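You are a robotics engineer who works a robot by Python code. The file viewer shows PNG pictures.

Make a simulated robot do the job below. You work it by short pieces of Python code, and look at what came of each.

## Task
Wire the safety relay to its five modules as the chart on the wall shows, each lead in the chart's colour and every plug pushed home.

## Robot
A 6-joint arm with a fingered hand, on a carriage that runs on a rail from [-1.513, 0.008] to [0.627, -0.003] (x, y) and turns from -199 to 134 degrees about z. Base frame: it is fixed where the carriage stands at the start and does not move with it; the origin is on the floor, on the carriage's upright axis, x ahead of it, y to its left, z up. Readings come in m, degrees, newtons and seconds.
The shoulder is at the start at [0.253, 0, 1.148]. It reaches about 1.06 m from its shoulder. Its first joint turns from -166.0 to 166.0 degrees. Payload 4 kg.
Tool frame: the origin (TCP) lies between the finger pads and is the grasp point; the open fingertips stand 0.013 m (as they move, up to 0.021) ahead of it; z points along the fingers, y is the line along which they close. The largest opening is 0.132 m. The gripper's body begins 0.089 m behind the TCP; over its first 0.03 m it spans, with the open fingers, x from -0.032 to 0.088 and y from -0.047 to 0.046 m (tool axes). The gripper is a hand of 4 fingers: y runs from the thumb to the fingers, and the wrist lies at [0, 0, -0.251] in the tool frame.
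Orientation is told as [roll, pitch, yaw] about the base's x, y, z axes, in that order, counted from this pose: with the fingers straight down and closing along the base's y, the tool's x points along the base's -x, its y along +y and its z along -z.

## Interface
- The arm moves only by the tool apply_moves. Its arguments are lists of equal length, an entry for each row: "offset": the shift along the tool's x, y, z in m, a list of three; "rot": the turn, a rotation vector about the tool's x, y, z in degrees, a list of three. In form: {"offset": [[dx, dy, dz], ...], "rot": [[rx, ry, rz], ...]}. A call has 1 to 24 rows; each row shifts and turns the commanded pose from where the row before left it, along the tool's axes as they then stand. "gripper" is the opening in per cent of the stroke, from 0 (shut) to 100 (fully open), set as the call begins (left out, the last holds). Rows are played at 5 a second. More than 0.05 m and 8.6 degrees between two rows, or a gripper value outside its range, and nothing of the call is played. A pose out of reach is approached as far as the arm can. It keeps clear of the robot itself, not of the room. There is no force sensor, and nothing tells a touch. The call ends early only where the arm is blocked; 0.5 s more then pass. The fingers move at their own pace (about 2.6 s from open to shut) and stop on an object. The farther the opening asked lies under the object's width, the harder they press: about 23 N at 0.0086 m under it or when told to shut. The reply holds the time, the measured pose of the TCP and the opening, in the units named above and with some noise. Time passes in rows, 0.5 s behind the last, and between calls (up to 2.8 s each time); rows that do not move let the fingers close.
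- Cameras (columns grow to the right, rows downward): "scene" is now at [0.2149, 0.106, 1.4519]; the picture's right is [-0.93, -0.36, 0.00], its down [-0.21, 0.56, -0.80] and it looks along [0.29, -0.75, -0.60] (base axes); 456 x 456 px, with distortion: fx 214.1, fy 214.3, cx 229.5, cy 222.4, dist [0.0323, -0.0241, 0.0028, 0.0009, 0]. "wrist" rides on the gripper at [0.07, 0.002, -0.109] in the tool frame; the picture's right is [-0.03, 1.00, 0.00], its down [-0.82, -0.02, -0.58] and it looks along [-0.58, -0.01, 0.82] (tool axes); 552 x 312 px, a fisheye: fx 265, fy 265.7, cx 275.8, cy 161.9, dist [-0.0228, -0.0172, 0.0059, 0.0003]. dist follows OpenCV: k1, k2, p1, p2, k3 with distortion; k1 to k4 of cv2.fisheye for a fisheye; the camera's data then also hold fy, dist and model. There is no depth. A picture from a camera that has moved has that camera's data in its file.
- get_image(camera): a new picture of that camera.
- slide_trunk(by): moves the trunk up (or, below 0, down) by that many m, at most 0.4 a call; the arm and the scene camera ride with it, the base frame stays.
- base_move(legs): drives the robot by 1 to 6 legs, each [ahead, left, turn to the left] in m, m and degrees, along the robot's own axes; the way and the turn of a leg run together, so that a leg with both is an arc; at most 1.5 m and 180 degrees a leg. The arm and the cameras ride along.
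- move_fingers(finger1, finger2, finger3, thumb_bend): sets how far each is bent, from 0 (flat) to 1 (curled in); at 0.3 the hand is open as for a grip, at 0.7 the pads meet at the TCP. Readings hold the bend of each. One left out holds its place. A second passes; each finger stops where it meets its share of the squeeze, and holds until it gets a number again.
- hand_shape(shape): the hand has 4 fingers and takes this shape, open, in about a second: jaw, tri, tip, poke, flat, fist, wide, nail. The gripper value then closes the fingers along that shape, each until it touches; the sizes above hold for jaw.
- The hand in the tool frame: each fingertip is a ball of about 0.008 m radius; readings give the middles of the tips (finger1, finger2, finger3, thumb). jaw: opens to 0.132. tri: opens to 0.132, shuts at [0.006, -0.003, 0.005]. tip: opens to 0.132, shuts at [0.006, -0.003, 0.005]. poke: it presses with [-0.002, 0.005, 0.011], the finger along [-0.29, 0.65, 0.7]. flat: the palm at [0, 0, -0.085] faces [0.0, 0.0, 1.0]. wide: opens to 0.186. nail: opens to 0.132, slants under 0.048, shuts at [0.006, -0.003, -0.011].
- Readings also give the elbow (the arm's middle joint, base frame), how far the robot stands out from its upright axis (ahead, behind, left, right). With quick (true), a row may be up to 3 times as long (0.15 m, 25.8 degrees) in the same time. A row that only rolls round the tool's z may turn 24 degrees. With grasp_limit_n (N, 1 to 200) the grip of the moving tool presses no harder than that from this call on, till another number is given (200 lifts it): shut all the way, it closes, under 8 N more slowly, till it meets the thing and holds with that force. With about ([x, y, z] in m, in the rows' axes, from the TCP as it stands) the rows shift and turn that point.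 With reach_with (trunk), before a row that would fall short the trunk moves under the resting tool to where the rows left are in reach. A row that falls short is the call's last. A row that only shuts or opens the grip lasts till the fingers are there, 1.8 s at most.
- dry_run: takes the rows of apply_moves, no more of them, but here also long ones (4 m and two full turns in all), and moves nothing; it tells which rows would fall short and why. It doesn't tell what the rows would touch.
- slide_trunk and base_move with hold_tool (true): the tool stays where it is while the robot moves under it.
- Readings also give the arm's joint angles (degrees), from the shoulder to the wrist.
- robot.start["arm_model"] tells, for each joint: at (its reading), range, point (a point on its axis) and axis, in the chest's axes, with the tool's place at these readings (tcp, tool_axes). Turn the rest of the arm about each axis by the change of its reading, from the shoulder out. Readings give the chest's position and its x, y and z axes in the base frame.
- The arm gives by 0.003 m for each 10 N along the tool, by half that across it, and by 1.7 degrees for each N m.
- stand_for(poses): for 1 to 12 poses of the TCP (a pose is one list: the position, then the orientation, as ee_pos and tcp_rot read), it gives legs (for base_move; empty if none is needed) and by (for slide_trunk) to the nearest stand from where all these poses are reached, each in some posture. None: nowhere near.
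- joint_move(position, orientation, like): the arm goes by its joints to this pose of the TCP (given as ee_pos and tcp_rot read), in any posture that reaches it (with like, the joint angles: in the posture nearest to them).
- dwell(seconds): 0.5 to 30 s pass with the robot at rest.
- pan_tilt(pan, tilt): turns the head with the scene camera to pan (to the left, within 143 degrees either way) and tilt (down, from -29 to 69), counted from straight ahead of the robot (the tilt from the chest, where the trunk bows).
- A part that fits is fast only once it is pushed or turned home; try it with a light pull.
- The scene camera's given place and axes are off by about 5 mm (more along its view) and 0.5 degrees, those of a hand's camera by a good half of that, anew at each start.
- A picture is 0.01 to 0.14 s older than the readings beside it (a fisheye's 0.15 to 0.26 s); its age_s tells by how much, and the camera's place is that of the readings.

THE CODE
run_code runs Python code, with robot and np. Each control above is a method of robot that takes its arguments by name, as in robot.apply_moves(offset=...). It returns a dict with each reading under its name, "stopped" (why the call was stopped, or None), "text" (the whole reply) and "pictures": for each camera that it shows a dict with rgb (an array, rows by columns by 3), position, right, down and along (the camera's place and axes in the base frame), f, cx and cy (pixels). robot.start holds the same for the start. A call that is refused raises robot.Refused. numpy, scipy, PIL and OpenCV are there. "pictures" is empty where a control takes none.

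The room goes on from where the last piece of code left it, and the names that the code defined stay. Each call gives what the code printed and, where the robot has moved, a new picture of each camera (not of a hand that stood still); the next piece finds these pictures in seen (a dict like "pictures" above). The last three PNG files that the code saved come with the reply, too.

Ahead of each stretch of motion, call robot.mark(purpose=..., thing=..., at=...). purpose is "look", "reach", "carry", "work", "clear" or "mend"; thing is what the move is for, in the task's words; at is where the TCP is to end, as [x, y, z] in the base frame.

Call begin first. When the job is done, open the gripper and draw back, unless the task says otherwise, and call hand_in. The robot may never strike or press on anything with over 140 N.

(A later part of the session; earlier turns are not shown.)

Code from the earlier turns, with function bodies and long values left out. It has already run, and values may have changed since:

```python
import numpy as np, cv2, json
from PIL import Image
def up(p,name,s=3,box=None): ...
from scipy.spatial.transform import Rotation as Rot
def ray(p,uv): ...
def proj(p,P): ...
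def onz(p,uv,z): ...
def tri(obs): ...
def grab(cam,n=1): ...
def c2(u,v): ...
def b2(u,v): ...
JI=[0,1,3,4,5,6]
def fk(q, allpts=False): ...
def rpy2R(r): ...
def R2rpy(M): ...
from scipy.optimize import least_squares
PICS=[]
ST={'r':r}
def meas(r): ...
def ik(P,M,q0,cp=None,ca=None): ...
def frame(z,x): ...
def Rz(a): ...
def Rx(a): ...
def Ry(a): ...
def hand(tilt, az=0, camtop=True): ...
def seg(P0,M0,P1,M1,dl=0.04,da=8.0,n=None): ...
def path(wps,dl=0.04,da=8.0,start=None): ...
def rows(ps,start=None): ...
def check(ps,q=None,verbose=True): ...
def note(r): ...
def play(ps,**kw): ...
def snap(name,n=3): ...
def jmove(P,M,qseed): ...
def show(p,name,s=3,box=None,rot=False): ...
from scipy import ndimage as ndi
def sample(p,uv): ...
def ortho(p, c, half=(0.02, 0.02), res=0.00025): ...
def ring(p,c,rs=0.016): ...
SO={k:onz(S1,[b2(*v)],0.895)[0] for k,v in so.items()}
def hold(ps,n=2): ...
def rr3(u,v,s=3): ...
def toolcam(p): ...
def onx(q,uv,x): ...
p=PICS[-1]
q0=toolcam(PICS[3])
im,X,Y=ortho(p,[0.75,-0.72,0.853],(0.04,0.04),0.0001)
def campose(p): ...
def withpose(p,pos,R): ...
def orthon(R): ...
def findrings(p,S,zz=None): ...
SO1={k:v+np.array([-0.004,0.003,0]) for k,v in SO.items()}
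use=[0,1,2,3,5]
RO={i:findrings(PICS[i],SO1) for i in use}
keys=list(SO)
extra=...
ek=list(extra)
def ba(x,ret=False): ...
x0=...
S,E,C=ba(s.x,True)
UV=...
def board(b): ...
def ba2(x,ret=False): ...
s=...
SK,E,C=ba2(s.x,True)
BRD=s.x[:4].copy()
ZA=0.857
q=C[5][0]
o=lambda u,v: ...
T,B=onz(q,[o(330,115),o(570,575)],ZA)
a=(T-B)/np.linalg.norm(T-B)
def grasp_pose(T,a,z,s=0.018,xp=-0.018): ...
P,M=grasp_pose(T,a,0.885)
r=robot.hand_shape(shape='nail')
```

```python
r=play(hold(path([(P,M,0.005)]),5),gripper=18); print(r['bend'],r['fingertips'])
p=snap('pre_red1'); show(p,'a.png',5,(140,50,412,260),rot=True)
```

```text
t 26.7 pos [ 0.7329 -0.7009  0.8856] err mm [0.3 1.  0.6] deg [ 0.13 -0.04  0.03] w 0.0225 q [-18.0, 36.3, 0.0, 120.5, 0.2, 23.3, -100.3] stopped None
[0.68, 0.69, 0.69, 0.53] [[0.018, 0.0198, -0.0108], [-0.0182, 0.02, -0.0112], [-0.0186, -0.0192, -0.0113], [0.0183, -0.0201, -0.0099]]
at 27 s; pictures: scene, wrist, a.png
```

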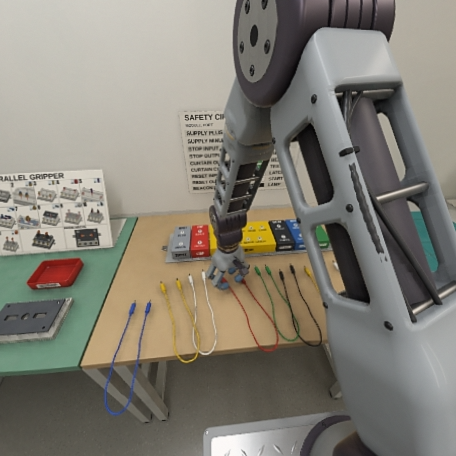

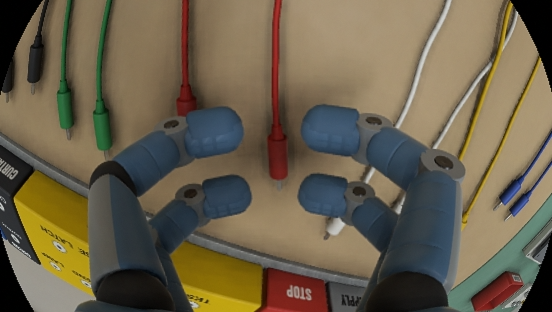

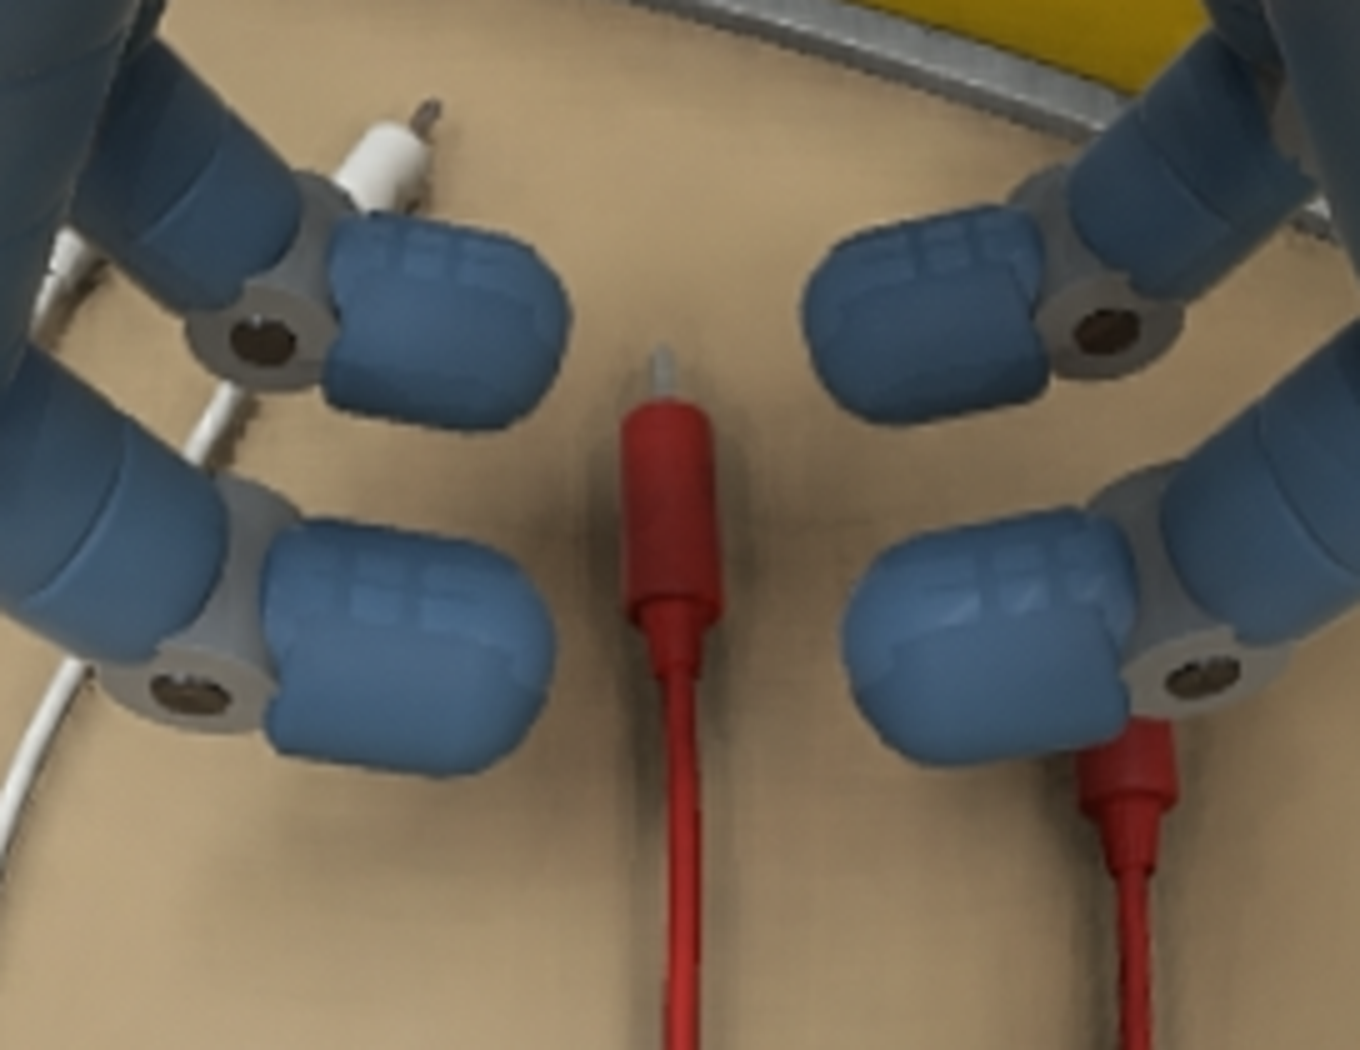

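```python
# hand-camera mount: mean of the given values, with the small turn found in the fit
cams=[toolcam(p) for p in PICS]
CT=np.mean([c['position'] for c in cams],0); CR=orthon(np.mean([campose(c)[1] for c in cams],0))
print(CT,CR.T)
dM=np.mean([PICS[i]['M'].T@C[i][1][3:] for i in (0,3,5)],0); print('turn in tool axes',np.degrees(dM))
CR1=Rot.from_rotvec(dM).as_matrix()@CR; CT1=CT.copy()
def cam(p):  # camera from the measured tool pose and the fitted mount
    return withpose(p,p['P']+p['M']@CT1,p['M']@CR1)
def camT(p): return withpose(p,CT1,CR1)
DIM=dict(pin=0.014,rp=0.00175,body=0.029,rb=0.0056,rel=0.009,rr=0.003)
def cylhit(O,D,A,a,L,rad):
    # rays O+tD against a cylinder from A along a, length L -> nearest t or inf
    w=O-A; wa=w@a; Da=D@a; wp=w-wa*a; Dp=D-Da[:,None]*a
    qa=(Dp**2).sum(1); qb=Dp@wp; qc=wp@wp-rad**2; disc=qb**2-qa*qc; ok=disc>0; sq=np.sqrt(np.maximum(disc,0))
    t0=(-qb-sq)/qa; t1=(-qb+sq)/qa; Da=np.where(abs(Da)<1e-9,1e-9,Da)
    u0=(0-wa)/Da; u1=(L-wa)/Da; lo=np.maximum(t0,np.minimum(u0,u1)); hi=np.minimum(t1,np.maximum(u0,u1))
    return np.where(ok&(lo<hi),lo,np.inf)
def plugmask(q,T,a,U,V,dim=DIM):
    D=ray(q,np.c_[U.ravel(),V.ravel()]); O=q['position']
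    tp=np.minimum(cylhit(O,D,T-a*0.0012,-a,dim['pin']-0.0012,dim['rp']),cylhit(O,D,T,-a,0.002,dim['rp']*0.55))
    tb=np.minimum(cylhit(O,D,T-a*dim['pin'],-a,dim['body'],dim['rb']),cylhit(O,D,T-a*(dim['pin']+dim['body']),-a,dim['rel'],dim['rr']))
    return ((tp<tb)*1+(tb<=tp)*np.isfinite(tb)*2).reshape(U.shape)
def view(q,box,s=8,plugs=(),pts=(),rot=True,rings=()):
    x0,y0,x1,y1=[int(round(v)) for v in box]
    U,V=np.meshgrid((np.arange((x1-x0)*s)+.5)/s+x0-.5,(np.arange((y1-y0)*s)+.5)/s+y0-.5)
    im=cv2.remap(q['rgb'],U.astype(np.float32),V.astype(np.float32),cv2.INTER_CUBIC)
    for T,a in plugs:
        m=plugmask(q,T,a,U,V); e=(m!=np.roll(m,1,0))|(m!=np.roll(m,1,1)); im[e]=(0,255,255)
    f=lambda X:((proj(q,X)-[x0-.5,y0-.5])*s-.5)
    for X in pts: cv2.drawMarker(im,tuple(f(X)[0].round().astype(int)),(255,0,255),cv2.MARKER_CROSS,9,1)
    for X,rad in rings:
        t=np.linspace(0,2*np.pi,25); cv2.polylines(im,[(f(X+rad*np.c_[np.cos(t),np.sin(t),0*t])*16).round().astype(np.int32)],True,(255,0,255),1,shift=4)
    return im[::-1,::-1].copy() if rot else im
def around(q,X,w=30,h=45):
    u,v=proj(q,X)[0]; return (round(u)-w,round(v)-h,round(u)+w,round(v)+h)
def save(name,*ims):
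    h=max(i.shape[0] for i in ims); Image.fromarray(np.hstack([np.pad(i,((0,h-i.shape[0]),(0,4),(0,0))) for i in ims])).save(name)
T[2]=ZA
ims=[]
for p in (PICS[5],PICS[6]):
    q=cam(p); ims.append(view(q,around(q,T-a*0.025),9,[(T,a)]))
save('a.png',*ims)
```

```text
[ 0.0707  0.0025 -0.1083] [[-0.0257  0.9997 -0.0006]
 [-0.8161 -0.0213 -0.5775]
 [-0.5773 -0.0143  0.8164]]
turn in tool axes [ 0.3272 -0.0534 -0.0585]
at 27 s; pictures: a.png
```

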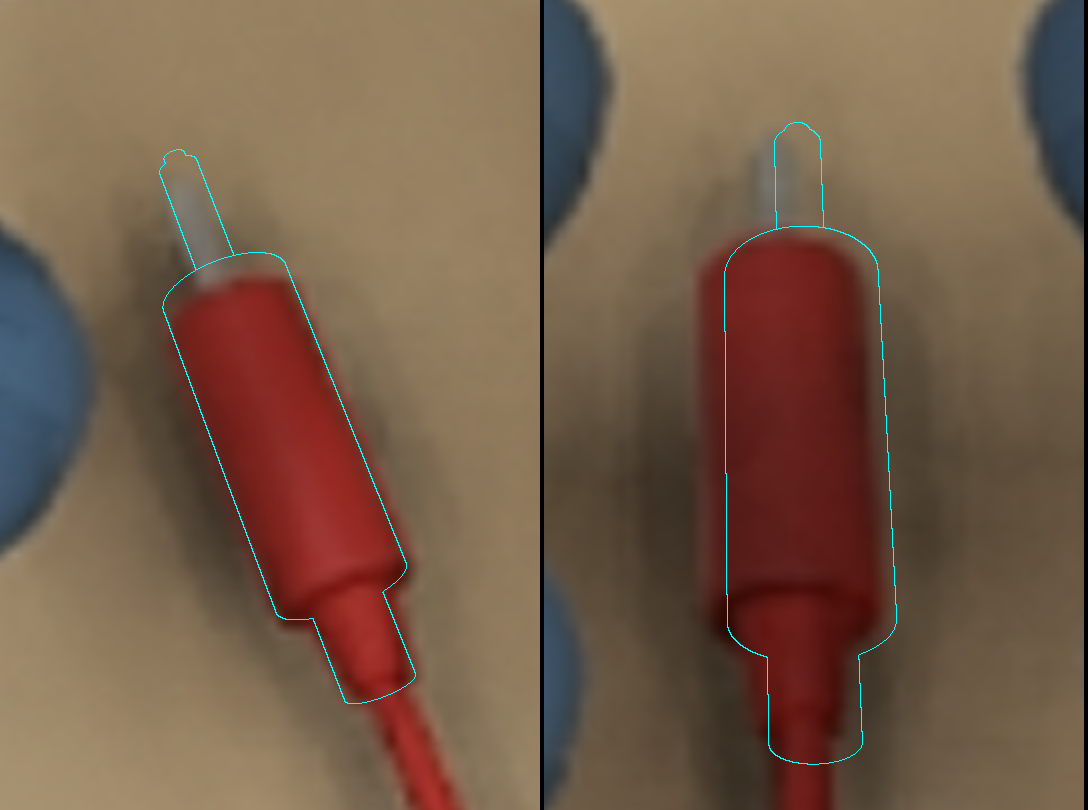

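```python
for p in PICS:
    c=toolcam(p); print(p['name'],p['position'],p['P'],((c['position']-CT)*1000).round(2),np.degrees(Rot.from_matrix(orthon(campose(c)[1])@CR.T).as_rotvec()).round(2))
def soft(rgb,col):
    x=rgb.astype(float)+4; r_,g_,b_=x[...,0],x[...,1],x[...,2]; sm=x.sum(-1)
    if col=='red': return np.clip((r_/sm-0.43)/(0.64-0.43),0,1)
def cover(q,T,a,box,dim=DIM,ss=5):
    x0,y0,x1,y1=box
    U,V=np.meshgrid((np.arange((x1-x0)*ss)+.5)/ss+x0-.5,(np.arange((y1-y0)*ss)+.5)/ss+y0-.5)
    m=(plugmask(q,T,a,U,V,dim)==2).astype(np.float32); m=cv2.GaussianBlur(m,(0,0),0.8*ss)
    return m.reshape(y1-y0,ss,x1-x0,ss).mean((1,3))
from scipy.optimize import minimize
for p in (PICS[5],PICS[6]):
  for q in (cam(p),withpose(p,p['position'],orthon(campose(p)[1])@CR.T@CR1)):
    box=around(q,T-a*0.027,22,33); sm=soft(p['rgb'][box[1]:box[3],box[0]:box[2]],'red')
    def f(x):
        an=np.radians(x[2]); d=dict(DIM,body=x[3]/1000,rb=x[4]/1000,rr=x[5]/1000)
        return (cover(q,np.array([x[0]/1000,x[1]/1000,ZA]),np.array([np.cos(an),np.sin(an),0]),box,d)-sm).ravel()
    s=least_squares(f,[T[0]*1000,T[1]*1000,-62.4,28,5.7,3],diff_step=None,jac=lambda x:np.stack([(f(x+h)-f(x-h))/(2*h.max()) for h in np.diag([.2,.2,.5,.2,.1,.1])],1),loss='soft_l1',f_scale=0.2,max_nfev=15)
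    print(p['name'],s.x.round(2))
```

```text
look1 [ 0.454  -0.8     1.0831] [ 0.4511 -0.8707  0.9744] [ 0.42  0.51 -0.11] [-0.08  0.01 -0.07]
look2 [ 0.653  -0.7894  1.0845] [ 0.6516 -0.8607  0.9757] [ 1.01 -0.69 -0.22] [-0.06 -0.   -0.1 ]
look3 [ 0.8321 -0.7786  1.0839] [ 0.8294 -0.85    0.9762] [1.1  0.43 0.88] [0.15 0.   0.07]
look3b [ 0.831  -0.7794  1.0847] [ 0.829  -0.85    0.9762] [0.3  0.03 0.08] [0.03 0.03 0.09]
tipopen [ 0.8309 -0.7794  1.0848] [ 0.8289 -0.85    0.9762] [ 0.3   0.03 -0.02] [0.03 0.03 0.09]
hover_red [ 0.7345 -0.6412  1.0394] [ 0.7439 -0.7099  0.9301] [-1.37 -0.16 -0.97] [-0.16 -0.13 -0.01]
pre_red1 [ 0.703  -0.639   0.9937] [ 0.7329 -0.7009  0.8856] [-1.77 -0.15  0.36] [ 0.1   0.07 -0.07]
hover_red [ 754.95 -743.65  -61.55   27.26    5.63    2.93]
hover_red [ 755.7  -745.93  -61.59   27.5     5.67    2.95]
pre_red1 [ 756.74 -744.47  -61.55   27.89    5.44    3.03]
pre_red1 [ 757.12 -745.66  -61.46   27.75    5.43    2.95]
at 27 s; pictures: none, as the robot has not moved
```

```python
DIM.update(body=0.0276,rb=0.0055,rr=0.003)
p=PICS[6]; q=camT(p)
def rb(u,v,box,s): return (box[2]-u/s-.5,box[3]-v/s-.5)
bx=(140,50,412,260)
def onzT(q,uv,z): return onz(q,uv,z)
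print(onz(q,[rb(570,320,bx,5),rb(803,315,bx,5)],-0.011),onz(q,[rb(554,650,bx,5),rb(843,640,bx,5)],-0.0105)); print(p['tips'])
Tw=np.array([0.75674,-0.74447,ZA]); aw=np.array([np.cos(np.radians(-61.5)),np.sin(np.radians(-61.5)),0])
print(p['M'].T@(Tw-p['P']),p['M'].T@aw)
```

```text
[[-0.019   0.0106 -0.011 ]
 [-0.0192 -0.0127 -0.011 ]] [[ 0.0177  0.0112 -0.0105]
 [ 0.0173 -0.0132 -0.0105]]
[[ 0.018   0.0198 -0.0108]
 [-0.0182  0.02   -0.0112]
 [-0.0186 -0.0192 -0.0113]
 [ 0.0183 -0.0201 -0.0099]]
[-0.0497  0.0009  0.0285] [-0.9999  0.0157 -0.0017]
at 27 s; pictures: none, as the robot has not moved
```

```python
CT1[1]+=0.0011
P=ST['P']+ST['M']@np.array([0.0003,0.0011,0]); M=ST['M']@Rz(-0.9); P1=P.copy(); P1[2]=0.856; P[2]=0.8495
r=play(hold(path([(P1,M,0.012),(P,M,0.003)]),2)); print(r['bend'],r['fingertips'])
p=snap('down_red1'); show(p,'a.png',5,(176,70,376,240),rot=True)
```

```text
t 28.4 pos [ 0.7329 -0.7009  0.8498] err mm [-0.5  0.2  0.3] deg [0.09 0.05 0.23] w 0.0225 q [-18.1, 40.8, 0.0, 120.2, 0.2, 19.1, -101.3] stopped None
[0.68, 0.69, 0.69, 0.53] [[0.018, 0.0198, -0.0108], [-0.0182, 0.02, -0.0112], [-0.0186, -0.0192, -0.0113], [0.0183, -0.0199, -0.011]]
at 28 s; pictures: scene, wrist, a.png
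```

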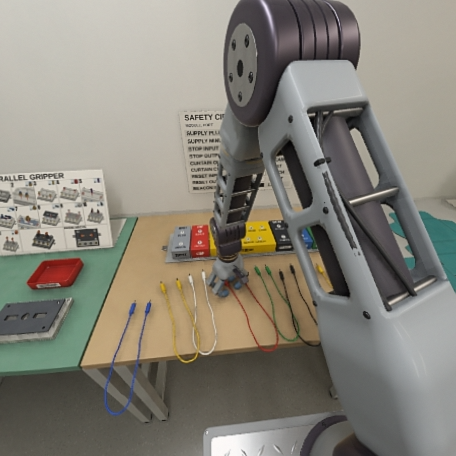

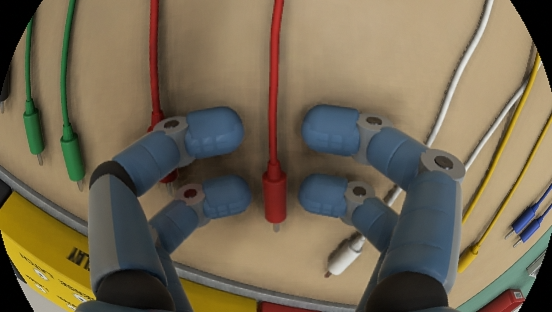

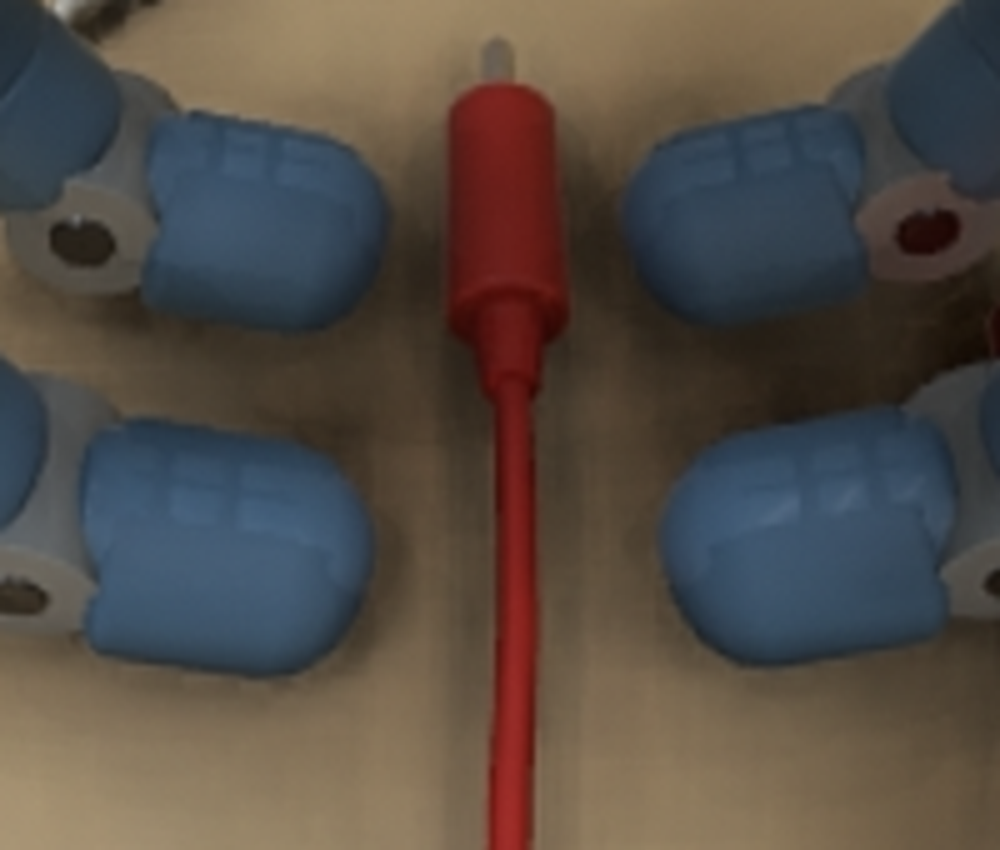

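```python
P=ST['P'].copy(); P[2]-=0.0008
r=play([(P,M)]*9,gripper=0,grasp_limit_n=8); print(r['bend'],r['fingertips'])
p=snap('shut_red1'); show(p,'a.png',5,(176,70,376,240),rot=True)
```

```text
t 31.4 pos [ 0.7329 -0.6992  0.8486] err mm [-0.5  1.9 -0.1] deg [0.09 0.05 0.23] w 0.0002 q [-18.2, 40.7, 0.0, 120.4, 0.3, 19.0, -101.2] stopped None
[0.75, 0.73, 0.73, 0.61] [[0.0177, 0.0064, -0.0101], [-0.018, 0.0112, -0.0109], [-0.0178, -0.0113, -0.0116], [0.018, -0.0076, -0.0097]]
at 31 s; pictures: scene, wrist, a.png
```

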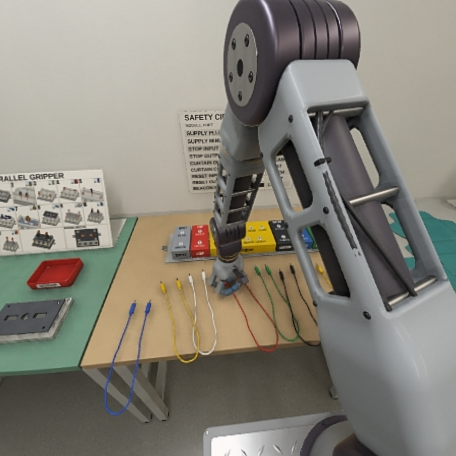

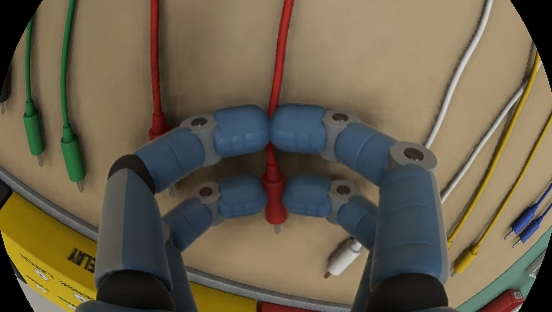

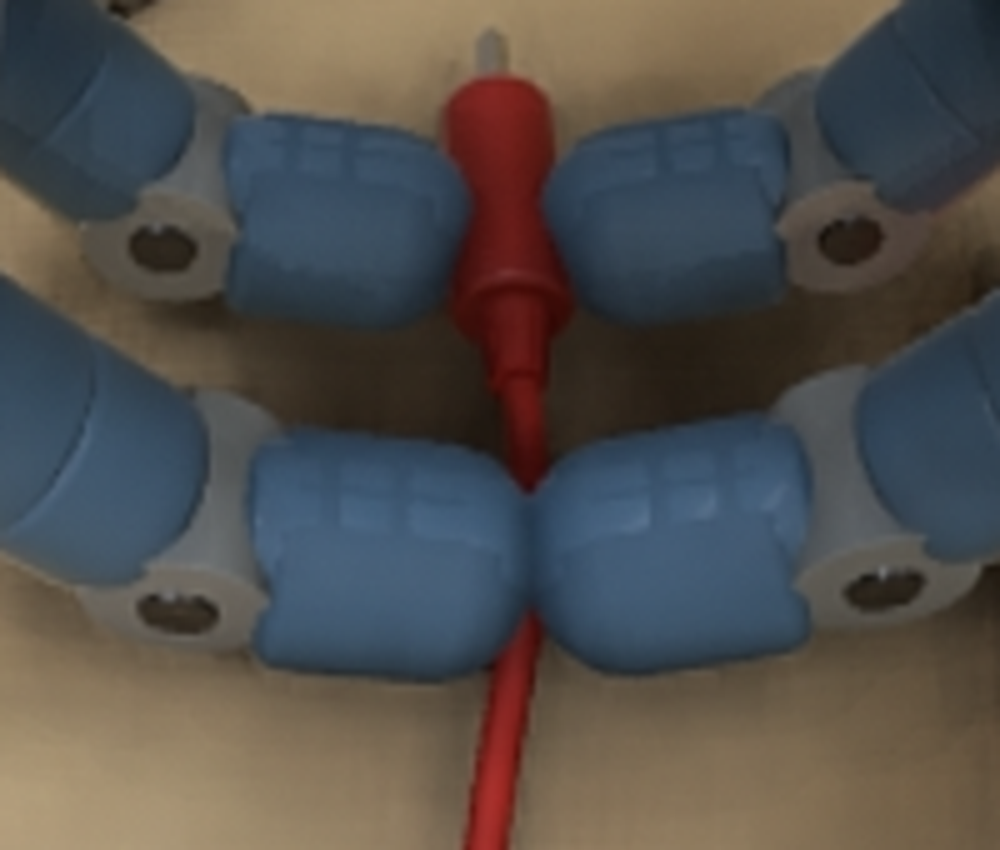

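```python
robot.mark(purpose="carry",thing="the red lead's plug",at=[float(SK['supB'][0]),float(SK['supB'][1]),0.94])
P=ST['P']+[0,0,0.04]
r=play(hold(path([(P,M,0.008)]),3)); print(r['bend'],r['fingertips'])
p=snap('lift_red1'); show(p,'a.png',5,(176,70,376,260),rot=True)
```

```text
t 33.1 pos [ 0.7322 -0.7009  0.8889] err mm [-1.2  0.2  0.2] deg [0.09 0.05 0.23] w 0.0002 q [-18.1, 35.8, 0.0, 120.7, 0.2, 23.6, -101.2] stopped None
[0.75, 0.73, 0.73, 0.61] [[0.0177, 0.0064, -0.0101], [-0.018, 0.0112, -0.0109], [-0.0178, -0.0113, -0.0116], [0.018, -0.0076, -0.0097]]
at 33 s; pictures: scene, wrist, a.png
```

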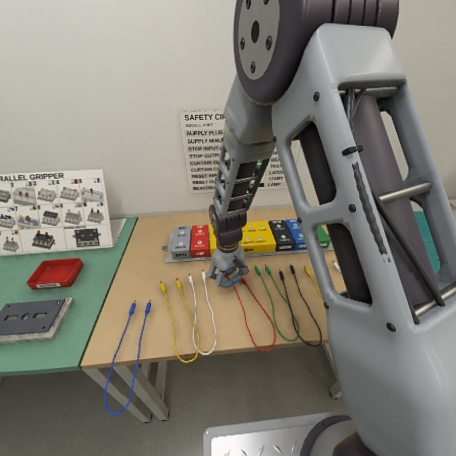

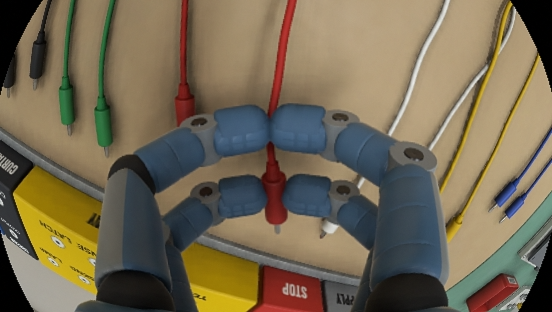

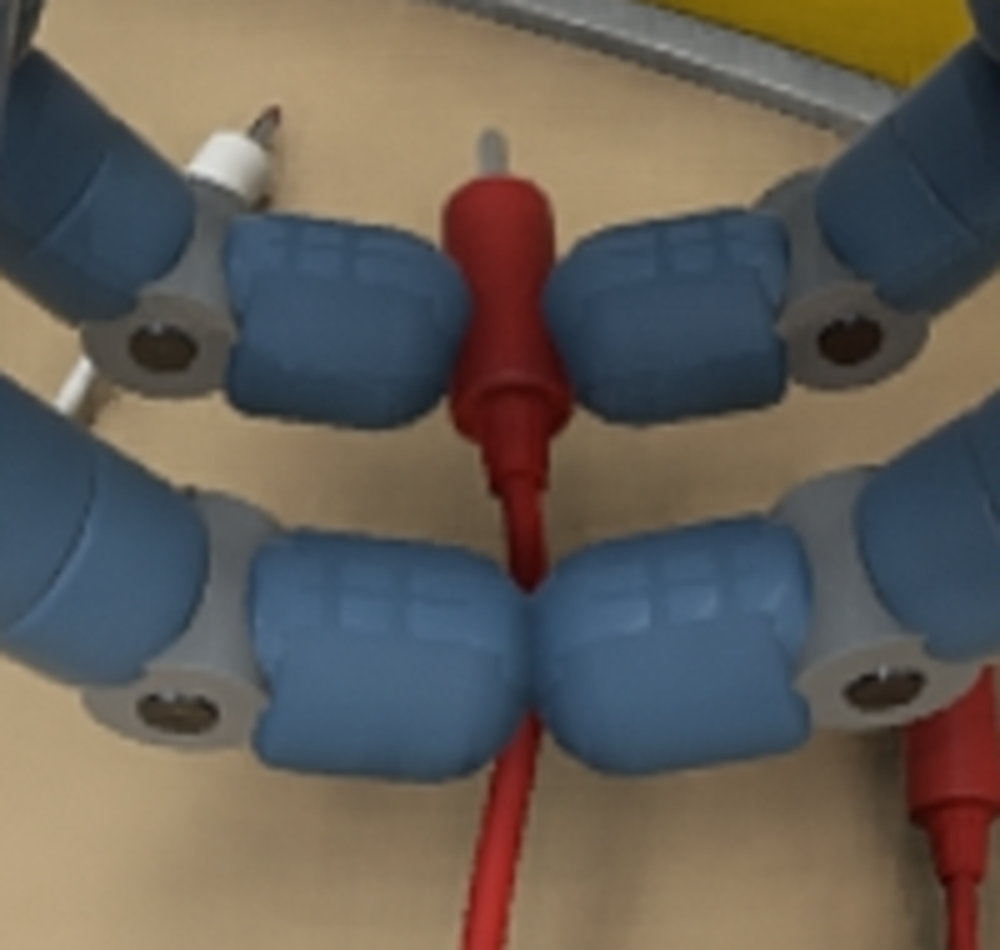

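```python
def fingermask(rgb):
    x=rgb.astype(float); m=(x[...,2]>x[...,0]*1.1)&(x[...,1]>x[...,0]*1.05)
    return ndi.binary_dilation(m,iterations=2)
def axisT(yaw,pitch):  # plug axis in the tool frame
    y,p_=np.radians(yaw),np.radians(pitch); return np.array([-np.cos(y)*np.cos(p_),np.sin(y)*np.cos(p_),np.sin(p_)])
def fitT(p,x0,sig,col='red'):
    q=camT(p); x0=np.array(x0,float); sig=np.array(sig,float)
    box=around(q,x0[:3]/1000-axisT(*x0[3:])*0.027,20,34); c=p['rgb'][box[1]:box[3],box[0]:box[2]]; sm=soft(c,col); w=~fingermask(c)
    f=lambda x: np.r_[((cover(q,x[:3]/1000,axisT(*x[3:]),box)-sm)*w).ravel(),(x-x0)/sig*0.3]
    s=least_squares(f,x0,jac=lambda x:np.stack([(f(x+h)-f(x-h))/(2*h.max()) for h in np.diag([.2,.2,.2,.5,.5])],1),loss='soft_l1',f_scale=0.3,max_nfev=15)
    return s.x
ims=[]
for p,x0,sg in ((PICS[7],[-50,0,-8.5,0,0],[3,3,3,3,.01]),(PICS[9],[-50,0,-9.3,0,0],[3,3,.3,3,.01]),(PICS[9],[-50,0,-9.3,0,0],[3,3,3,3,5])):
    x=fitT(p,x0,sg); print(p['name'],x.round(2)); q=camT(p); ims.append(view(q,around(q,[-0.02,0,-0.009],24,42),8,[(x[:3]/1000,axisT(*x[3:]))]))
save('a.png',*ims)
q=cam(PICS[3]); print('module front/back edge',onz(q,[(265,80),(270,215)],0.901))
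def world(q):
    P,M=fk(q); cp=np.array(ST['r']['chest position']); ca=np.array(ST['r']['chest axes']).T
    return cp+ca@P,ca@M
PIN=np.array([-0.018,0,-0.010])
def sm01(t,a=0,b=1): u=np.clip((t-a)/(b-a),0,1); return u*u*(3-2*u)
def ease(t,a=0,b=1,k=0.25):
    u=float(np.clip((t-a)/(b-a),0,1)); v=1/(1-k)
    return v*u*u/(2*k) if u<k else (1-v*(1-u)**2/(2*k) if u>1-k else v*(u-k/2))
def swing(P1,M1,seed,via=(),n=22,roll=(0,0.8),pitch=(0.15,1),start=None,q0=None):
    # wrist joints run evenly from here to the goal; the pinch follows a Bezier curve
    P0,M0=start if start else (ST['P'],ST['M'])
    qa,_=ik(P0,M0,ST['r']['joint angles'] if q0 is None else q0); qb,e=ik(P1,M1,seed); assert e<1e-4,(qb,e)
    cp=[P0+M0@PIN]+[np.array(v,float) for v in via]+[P1+M1@PIN]; out=[];Q=[]; q=qa.copy()
    for i in range(1,n+1):
        t=i/n; u=ease(t); c=list(cp)
        while len(c)>1: c=[c[j]*(1-u)+c[j+1]*u for j in range(len(c)-1)]
        q[6]=qa[6]+(qb[6]-qa[6])*ease(t,*roll); w=ease(t,*pitch); q[4:6]=qa[4:6]+(qb[4:6]-qa[4:6])*w
        def f(x):
            qq=q.copy(); qq[[0,1,3]]=x; P,M=world(qq); return (P+M@PIN-c[0])*1000
        q[[0,1,3]]=least_squares(f,q[[0,1,3]]).x; out.append(world(q)); Q.append(q.copy())
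    out[-1]=(P1,M1); return out,np.array(Q)
def report(ps,Q):
    o,ro=rows(ps); 
    for (P,M),q,a_,b_ in zip(ps,Q,o,ro): print((P+M@PIN).round(3),'wrist z %.3f'%(P-M[:,2]*0.251)[2],q[JI].round(0),round(np.linalg.norm(a_),3),round(np.linalg.norm(b_),1))
def upright(S,Tt,at,h,az=0):
    # tool pose that stands the plug (tip Tt, axis at in tool axes) upright with its tip h over socket S
    M=hand(90,az,True); w=M@at; ax=np.cross(w,[0,0,-1.]); M=Rot.from_rotvec(ax/max(np.linalg.norm(ax),1e-9)*np.arcsin(np.linalg.norm(ax))).as_matrix()@M
    return S+[0,0,h]-M@Tt,M
```

```text
down_red1 [-48.72   0.06  -9.34  -0.27   0.  ]
lift_red1 [-49.89   1.02  -9.08   1.62   0.  ]
lift_red1 [-50.16   1.02  -8.87   1.65  -0.18]
module front/back edge [[ 0.8226 -0.8372  0.901 ]
 [ 0.8219 -0.9739  0.901 ]]
at 33 s; pictures: a.png
```

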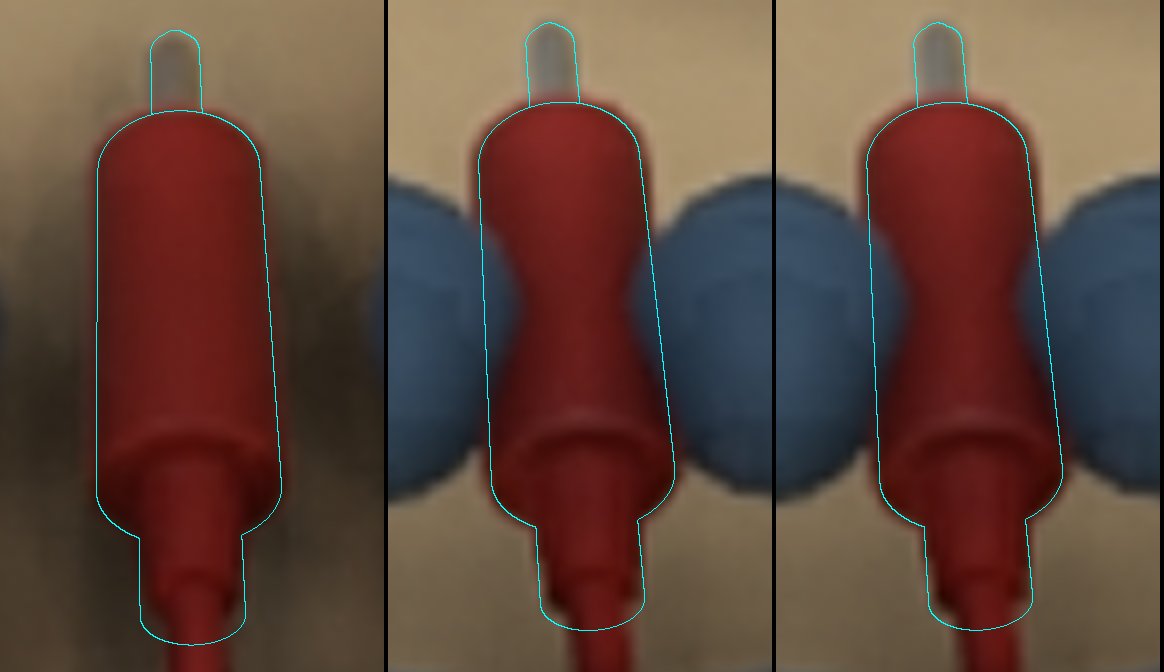

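```python
DIM.update(rel=0.008,rr=0.0028,rb=0.0056)
Tt=np.array([-49.9,1.0,-9.1])/1000; at=axisT(1.6,0)
P1,M1=upright(SK['supB'],Tt,at,0.015,az=3)
G0=ST['P']+ST['M']@PIN; G1=P1+M1@PIN
ps,Q=swing(P1,M1,[-30,40,0,120,-30,-65,100],via=[G0+[0.01,-0.02,0.16],G1+[-0.02,0.04,0.12]],n=22)
report(ps,Q)
o,ro=rows(ps); d=robot.dry_run(offset=o,rot=ro); print(d['text'])
```

```text
[ 0.742 -0.717  0.901] wrist z 1.142 [-18.  35. 121.  -0.  23. -99.] 0.003 1.5
[ 0.743 -0.718  0.909] wrist z 1.150 [-18.  34. 121.  -0.  23. -94.] 0.008 4.6
[ 0.744 -0.721  0.921] wrist z 1.162 [-19.  33. 122.  -0.  23. -86.] 0.013 7.7
[ 0.747 -0.725  0.938] wrist z 1.177 [-19.  31. 122.   0.  23. -75.] 0.017 10.9
[ 0.752 -0.732  0.956] wrist z 1.193 [-20.  28. 123.   1.  21. -62.] 0.022 14.1
[ 0.759 -0.743  0.976] wrist z 1.208 [-21.  26. 123.   2.  18. -48.] 0.026 15.2
[ 0.768 -0.756  0.993] wrist z 1.218 [-21.  24. 124.   3.  13. -34.] 0.027 15.9
[ 0.778 -0.77   1.006] wrist z 1.222 [-22.  24. 125.   5.   6. -20.] 0.028 16.7
[ 0.789 -0.785  1.017] wrist z 1.221 [-23.  24. 125.   7.  -1.  -6.] 0.028 16.9
[ 0.801 -0.802  1.024] wrist z 1.216 [-24.  24. 125.  10.  -8.   8.] 0.027 16.8
[ 0.813 -0.819  1.029] wrist z 1.206 [-25.  26. 124.  12. -15.  22.] 0.026 16.6
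[ 0.825 -0.836  1.03 ] wrist z 1.193 [-26.  28. 124.  14. -22.  36.] 0.024 16.5
[ 0.837 -0.853  1.028] wrist z 1.176 [-26.  31. 122.  16. -29.  50.] 0.022 16.2
[ 0.849 -0.87   1.023] wrist z 1.155 [-27.  34. 121.  18. -37.  63.] 0.02 15.0
[ 0.86  -0.886  1.015] wrist z 1.129 [-29.  38. 119.  21. -44.  73.] 0.019 11.9
[ 0.869 -0.9    1.004] wrist z 1.100 [-30.  42. 117.  23. -51.  80.] 0.018 8.9
[ 0.878 -0.913  0.991] wrist z 1.067 [-31.  47. 114.  25. -58.  84.] 0.018 6.5
[ 0.884 -0.923  0.977] wrist z 1.034 [-32.  52. 111.  27. -65.  84.] 0.016 5.2
[ 0.888 -0.929  0.965] wrist z 1.006 [-33.  55. 109.  29. -70.  84.] 0.013 4.2
[ 0.89  -0.933  0.956] wrist z 0.984 [-33.  58. 106.  30. -74.  84.] 0.009 3.1
[ 0.891 -0.935  0.95 ] wrist z 0.971 [-34.  60. 105.  31. -77.  84.] 0.006 1.9
[ 0.891 -0.936  0.948] wrist z 0.966 [-34.  61. 104.  31. -77.  84.] 0.002 0.7
every row is in reach
fingertips at the last pose, as now bent (base frame): [[0.884, -0.936, 0.984], [0.88, -0.935, 0.948], [0.902, -0.934, 0.949], [0.898, -0.935, 0.985]]
at 33 s; pictures: scene, wrist
```

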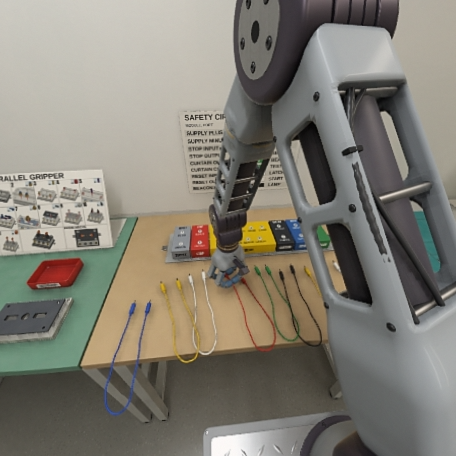

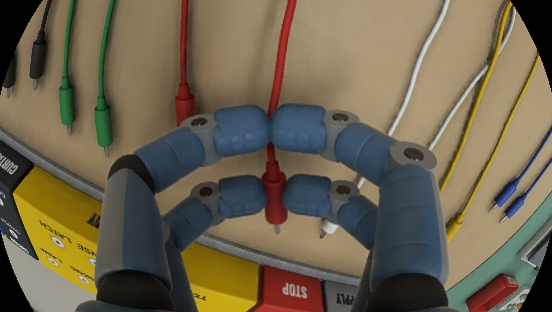

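```python
ps,Q=swing(P1,M1,[-30,40,0,120,-30,-65,100],via=[G0+[0.01,-0.02,0.16],G1+[-0.02,0.04,0.12]],n=45)
o,ro=rows(ps); print(max(np.linalg.norm(ro,axis=1)))
r=play(ps[:24],grasp_limit_n=200,gripper=0); print(r['bend'],r['fingertips'],Q[23].round(0))
```

```text
8.299396332096173
t 38.4 pos [ 0.8383 -0.8406  1.0312] err mm [-1.3  1.  -0.9] deg [-0.15 -0.1   0.22] w 0.0 q [-25.2, 27.3, 0.0, 123.9, 12.4, -20.6, 33.5] stopped None
[0.75, 0.74, 0.73, 0.84] [[0.0177, 0.0064, -0.0101], [-0.0178, 0.0104, -0.0108], [-0.0178, -0.0113, -0.0116], [0.0181, -0.0068, -0.0102]] [-25.  27.   0. 124.  13. -20.  33.]
at 38 s; pictures: scene, wrist
```

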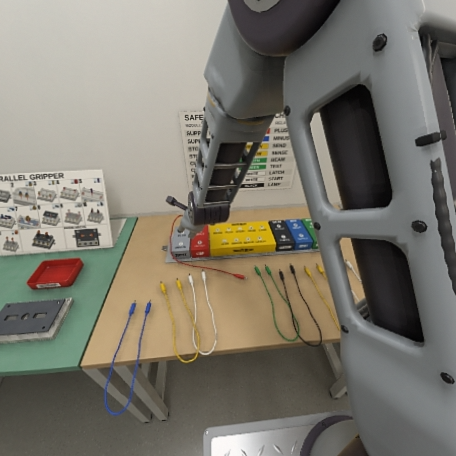

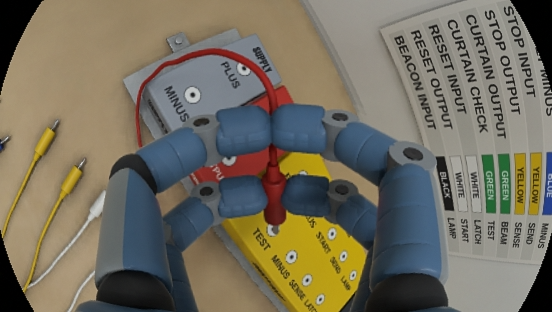

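```python
r=play(hold(ps[24:],2)); print(r['bend'],r['fingertips'])
p=snap('hov_supB'); show(p,'a.png',5,(176,110,376,290))
s=grab('scene',2); up(s,'b.png',6,(120,170,300,330))
```

```text
t 43.2 pos [ 0.8915 -0.9444  0.9675] err mm [0.2 1.3 1.1] deg [-0.12 -0.    0.2 ] w 0.0 q [-33.7, 60.8, 0.0, 104.5, 30.9, -77.4, 84.2] stopped None
[0.75, 0.74, 0.73, 0.84] [[0.0177, 0.0064, -0.0101], [-0.0178, 0.0104, -0.0108], [-0.0178, -0.0113, -0.0116], [0.0181, -0.0068, -0.0102]]
at 43 s; pictures: scene, wrist, a.png, b.png
```

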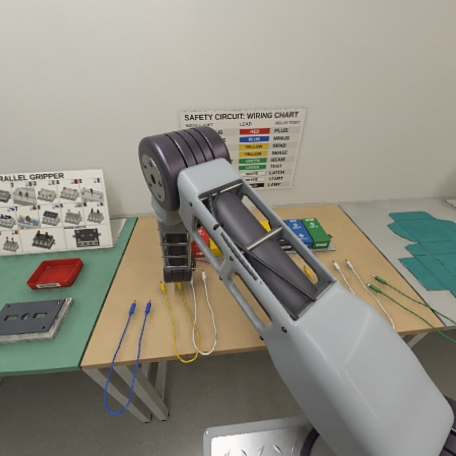

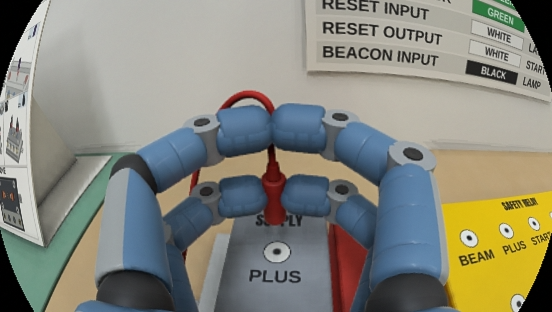

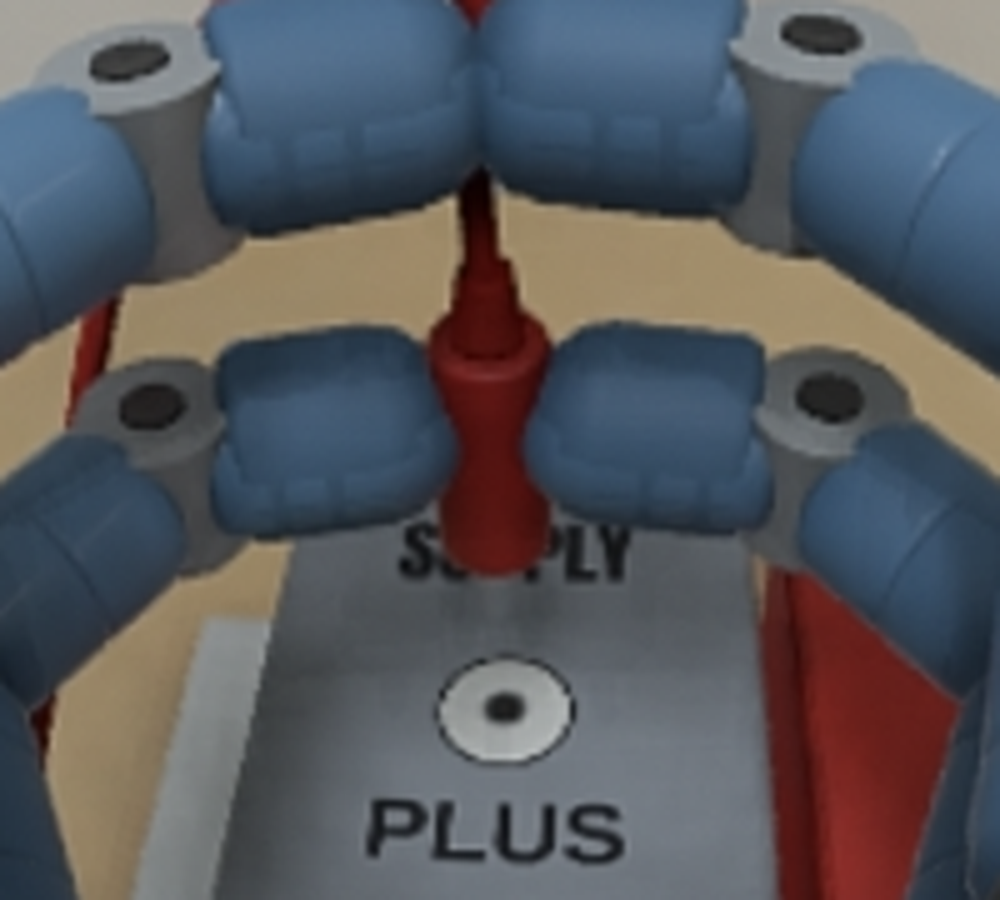

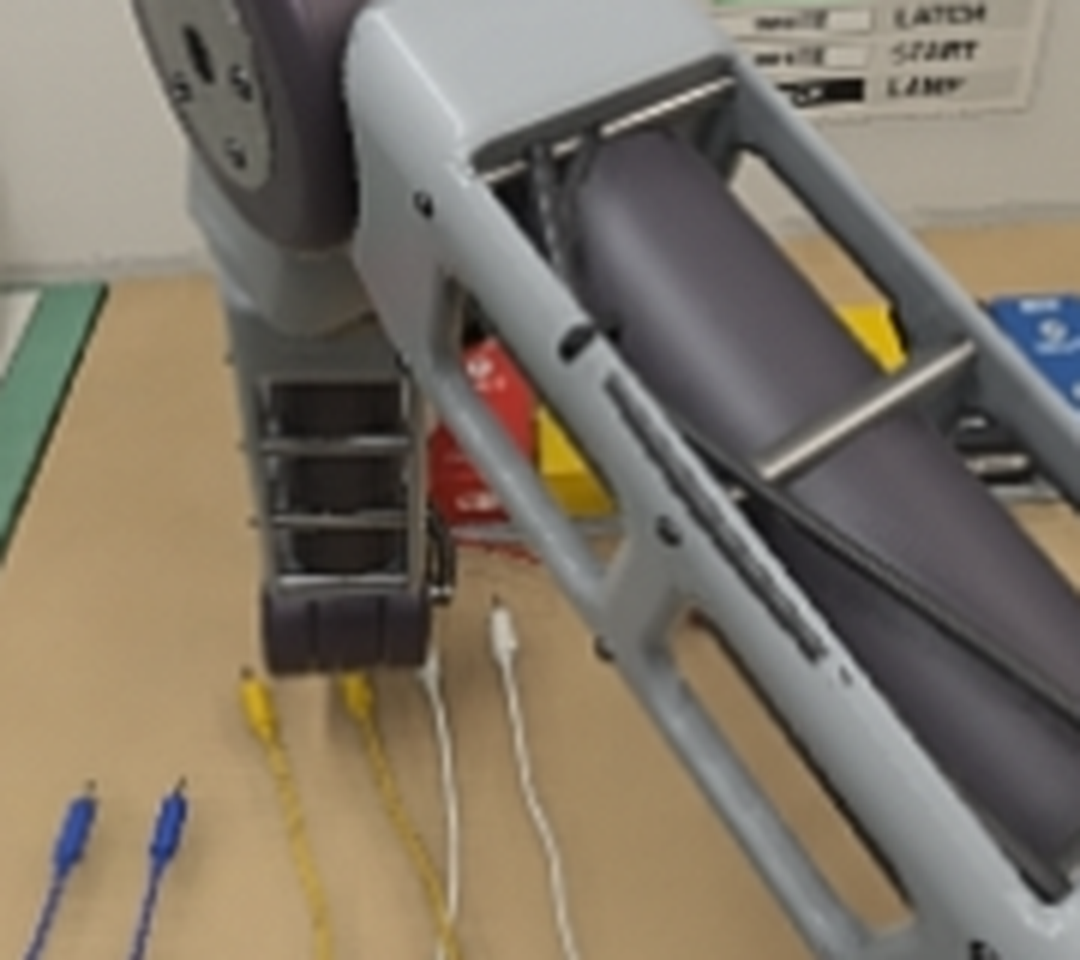

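```python
def pnp(p,obs=None,sp=0.003,sr=0.4,verbose=True,drop=()):
    q0=cam(p); obs=findrings(q0,SK) if obs is None else obs; obs={k:v for k,v in obs.items() if k not in drop}; pos,R=campose(q0)
    mk=lambda d: withpose(p,pos+d[:3],Rot.from_rotvec(d[3:]).as_matrix()@R)
    f=lambda d: np.r_[np.concatenate([(proj(mk(d),SK[k])[0]-uv)/0.25 for k,uv in obs.items()]),d[:3]/sp,d[3:]/np.radians(sr)]
    s=least_squares(f,np.zeros(6),x_scale=0.001,loss='soft_l1'); q=mk(s.x)
    if verbose: print('pnp',(s.x[:3]*1000).round(1),np.degrees(s.x[3:]).round(2),{k:(proj(q,SK[k])[0]-uv).round(1).tolist() for k,uv in obs.items()})
    pos,R=campose(q); M=R@CR1.T
    return q,pos-M@CT1,M,obs
p=PICS[-1]; q,Pv,Mv,obs=pnp(p)
x=fitT(p,[-49.9,1.0,-9.1,1.6,0],[0.7,3,2,3,4]); print(x.round(2))
Tw=Pv+Mv@(x[:3]/1000); aw=Mv@axisT(*x[3:]); print('tip - socket mm',((Tw-SK['supB'])*1000).round(2),aw)
save('a.png',view(q,(245,160,305,275),9,[(Tw,aw)],rot=False,rings=[(SK['supB'],0.008),(SK['supB'],0.002)],pts=[np.r_[Tw[:2],SK['supB'][2]]]))
```

```text
pnp [-1.  -3.2  0.4] [-0.11 -0.07 -0.22] {'supB': [0.0, -0.0], 'rB1': [-0.0, 0.1], 'rB2': [-0.0, 0.0], 'rB3': [-0.0, -0.0]}
[-51.71  -0.06  -7.46   0.17   0.17]
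tip - socket mm [ 0.14 -3.88 14.9 ] [ 0.0264 -0.0055 -0.9996]
at 43 s; pictures: a.png
```

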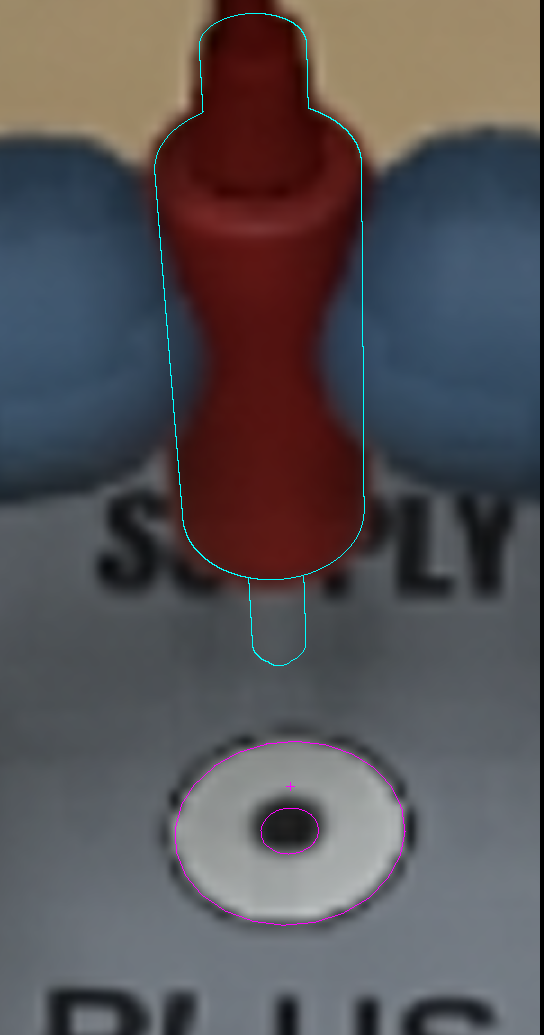

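```python
def silh(O,T,a,held=True,pin=True):
    pts=[];nr=[];tag=[]
    def basis(C):
        v=O-C; e1=v-a*(v@a); e1/=np.linalg.norm(e1); return e1,np.cross(a,e1)
    L0,L=DIM['pin'],DIM['body']
    def side(s,rad,t):
        C=T-a*s; e1,e2=basis(C)
        for sg in(1,-1): pts.append(C+sg*rad*e2); nr.append(sg*e2); tag.append(t)
    for s in (np.r_[1:7:1.,24.5,25.5,26.5] if held else np.arange(1,27,1.5)): side(L0+s/1000,DIM['rb'],'b')
    for s in (3.5,5,6.5): side(L0+L+s/1000,0.0033-s*0.00012,'r')
    C=T-a*L0; e1,e2=basis(C); v=(C-O)/np.linalg.norm(C-O); sg=1 if v@a>0 else -1
    for ph in np.radians(np.r_[-70:71:10]):
        d=sg*np.cos(ph)*e1+np.sin(ph)*e2; tn=np.cross(a,d); n=np.cross(tn,v); n*=np.sign(n@a); pts.append(C+(DIM['rb']-0.0002)*d); nr.append(n/np.linalg.norm(n)); tag.append('f')
    C=T-a*(L0+L); e1,e2=basis(C); v=(C-O)/np.linalg.norm(C-O); sg=1 if v@a>0 else -1
    for ph in np.radians([-68,-58,-48,48,58,68]):
        d=-sg*np.cos(ph)*e1+np.sin(ph)*e2; tn=np.cross(a,d); n=np.cross(tn,v); n*=-np.sign(n@a); pts.append(C+(DIM['rb']-0.0002)*d); nr.append(n/np.linalg.norm(n)); tag.append('e')
    if pin:
        for s in (3,4.5,6,7.5): side(s/1000,DIM['rp'],'p')
    return np.array(pts),np.array(nr),tag
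def edges(q,pts,nr,R=2.2):
    u=proj(q,pts); n=proj(q,pts+nr*1e-4)-u; n/=np.linalg.norm(n,axis=1)[:,None]; t=np.arange(-R-1,R+1.01,0.2)
    im=cv2.GaussianBlur(q['rgb'].astype(np.float32),(0,0),0.5); G=u[:,None]+n[:,None]*t[None,:,None]
    c=np.stack([ndi.map_coordinates(im[...,k],[G[...,1],G[...,0]],order=3,mode='nearest') for k in range(3)],-1)
    c=np.sqrt(np.clip(c,1,None))*16; ch=c-c.mean(-1,keepdims=True); c=ch*1.6+c.mean(-1,keepdims=True)*0.7
    g=np.linalg.norm(c[:,10:]-c[:,:-10],axis=-1); tt=t[5:-5]; gw=g*np.exp(-0.5*(tt/(R*1.0))**2); j=gw.argmax(1); out=[];w=[]
    for i,k in enumerate(j):
        while 0<k<len(tt)-1 and max(g[i,k-1],g[i,k+1])>g[i,k]: k+= 1 if g[i,k+1]>g[i,k-1] else -1
        if k in(0,len(tt)-1): out.append(0); w.append(0); continue
        den=g[i,k-1]-2*g[i,k]+g[i,k+1]; out.append(tt[k]+0.1*(g[i,k-1]-g[i,k+1])/min(den,-1e-6)); w.append(np.clip((g[i,k]-6)/20,0,1))
    return u+n*np.array(out)[:,None],n,np.array(w)
def efit(q,pose,x0,sig,held=True,pin=True,Rs=(3,2.2,1.6),skip=''):
    x0=np.array(x0,float); sig=np.array(sig,float); x=x0.copy()
    for R in Rs:
        pts,nr,tag=silh(q['position'],*pose(x),held,pin); e,n,w=edges(q,pts,nr,R); w=w*np.array([0 if t in skip else (0.6 if t in 'rp' else 1) for t in tag])
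        f=lambda x: np.r_[((proj(q,silh(q['position'],*pose(x),held,pin)[0])-e)*n).sum(1)*w/0.35,(x-x0)/sig*2]
        s=least_squares(f,x,loss='cauchy',f_scale=1.0) ; x=s.x
        f2=lambda x: np.r_[(lambda z: np.sign(z)*np.sqrt(np.log1p(z*z)))(f(x)[:-len(x)]),(x-x0)/sig*2]
        x=least_squares(f2,x).x
    return x,e[w>0.2]
poseT=lambda x:(x[:3]/1000,axisT(x[3],x[4]))
def mark(im,q,box,s,e,rot):
    x0,y0,x1,y1=box
    for u,v in e:
        a_,b_=(u-x0+.5)*s,(v-y0+.5)*s
        if rot: a_,b_=im.shape[1]-a_,im.shape[0]-b_
        cv2.circle(im,(int(a_),int(b_)),1,(255,255,0),-1)
    return im
ims=[]
for p,x0,sg,held in ((PICS[7],[-49,0,-9.0,0,0],[3,3,3,3,.01],False),(PICS[8],[-49.9,0.5,-9.3,0,0],[3,3,.2,3,.5],True),(PICS[9],[-49.9,0.5,-9.3,0,0],[.2,3,2,3,4],True),(PICS[10],[-49.9,0.5,-9.3,0,0],[.2,3,2,3,4],True)):
    q=camT(p); x,e=efit(q,poseT,x0,sg,held); print(p['name'],x.round(2)); box=around(q,[-0.022,0,-0.009],18,40)
    ims.append(mark(view(q,box,8,[poseT(x)],rot=False),q,box,8,e,False))
save('a.png',*ims)
```

```text
down_red1 [-48.56   0.27  -9.79   0.01   0.  ]
shut_red1 [-50.06   1.06  -9.35   2.01  -0.02]
lift_red1 [-49.87   0.94 -10.19   1.46  -1.88]
hov_supB [-49.88   0.06 -10.14   0.4   -0.84]
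at 43 s; pictures: a.png
```

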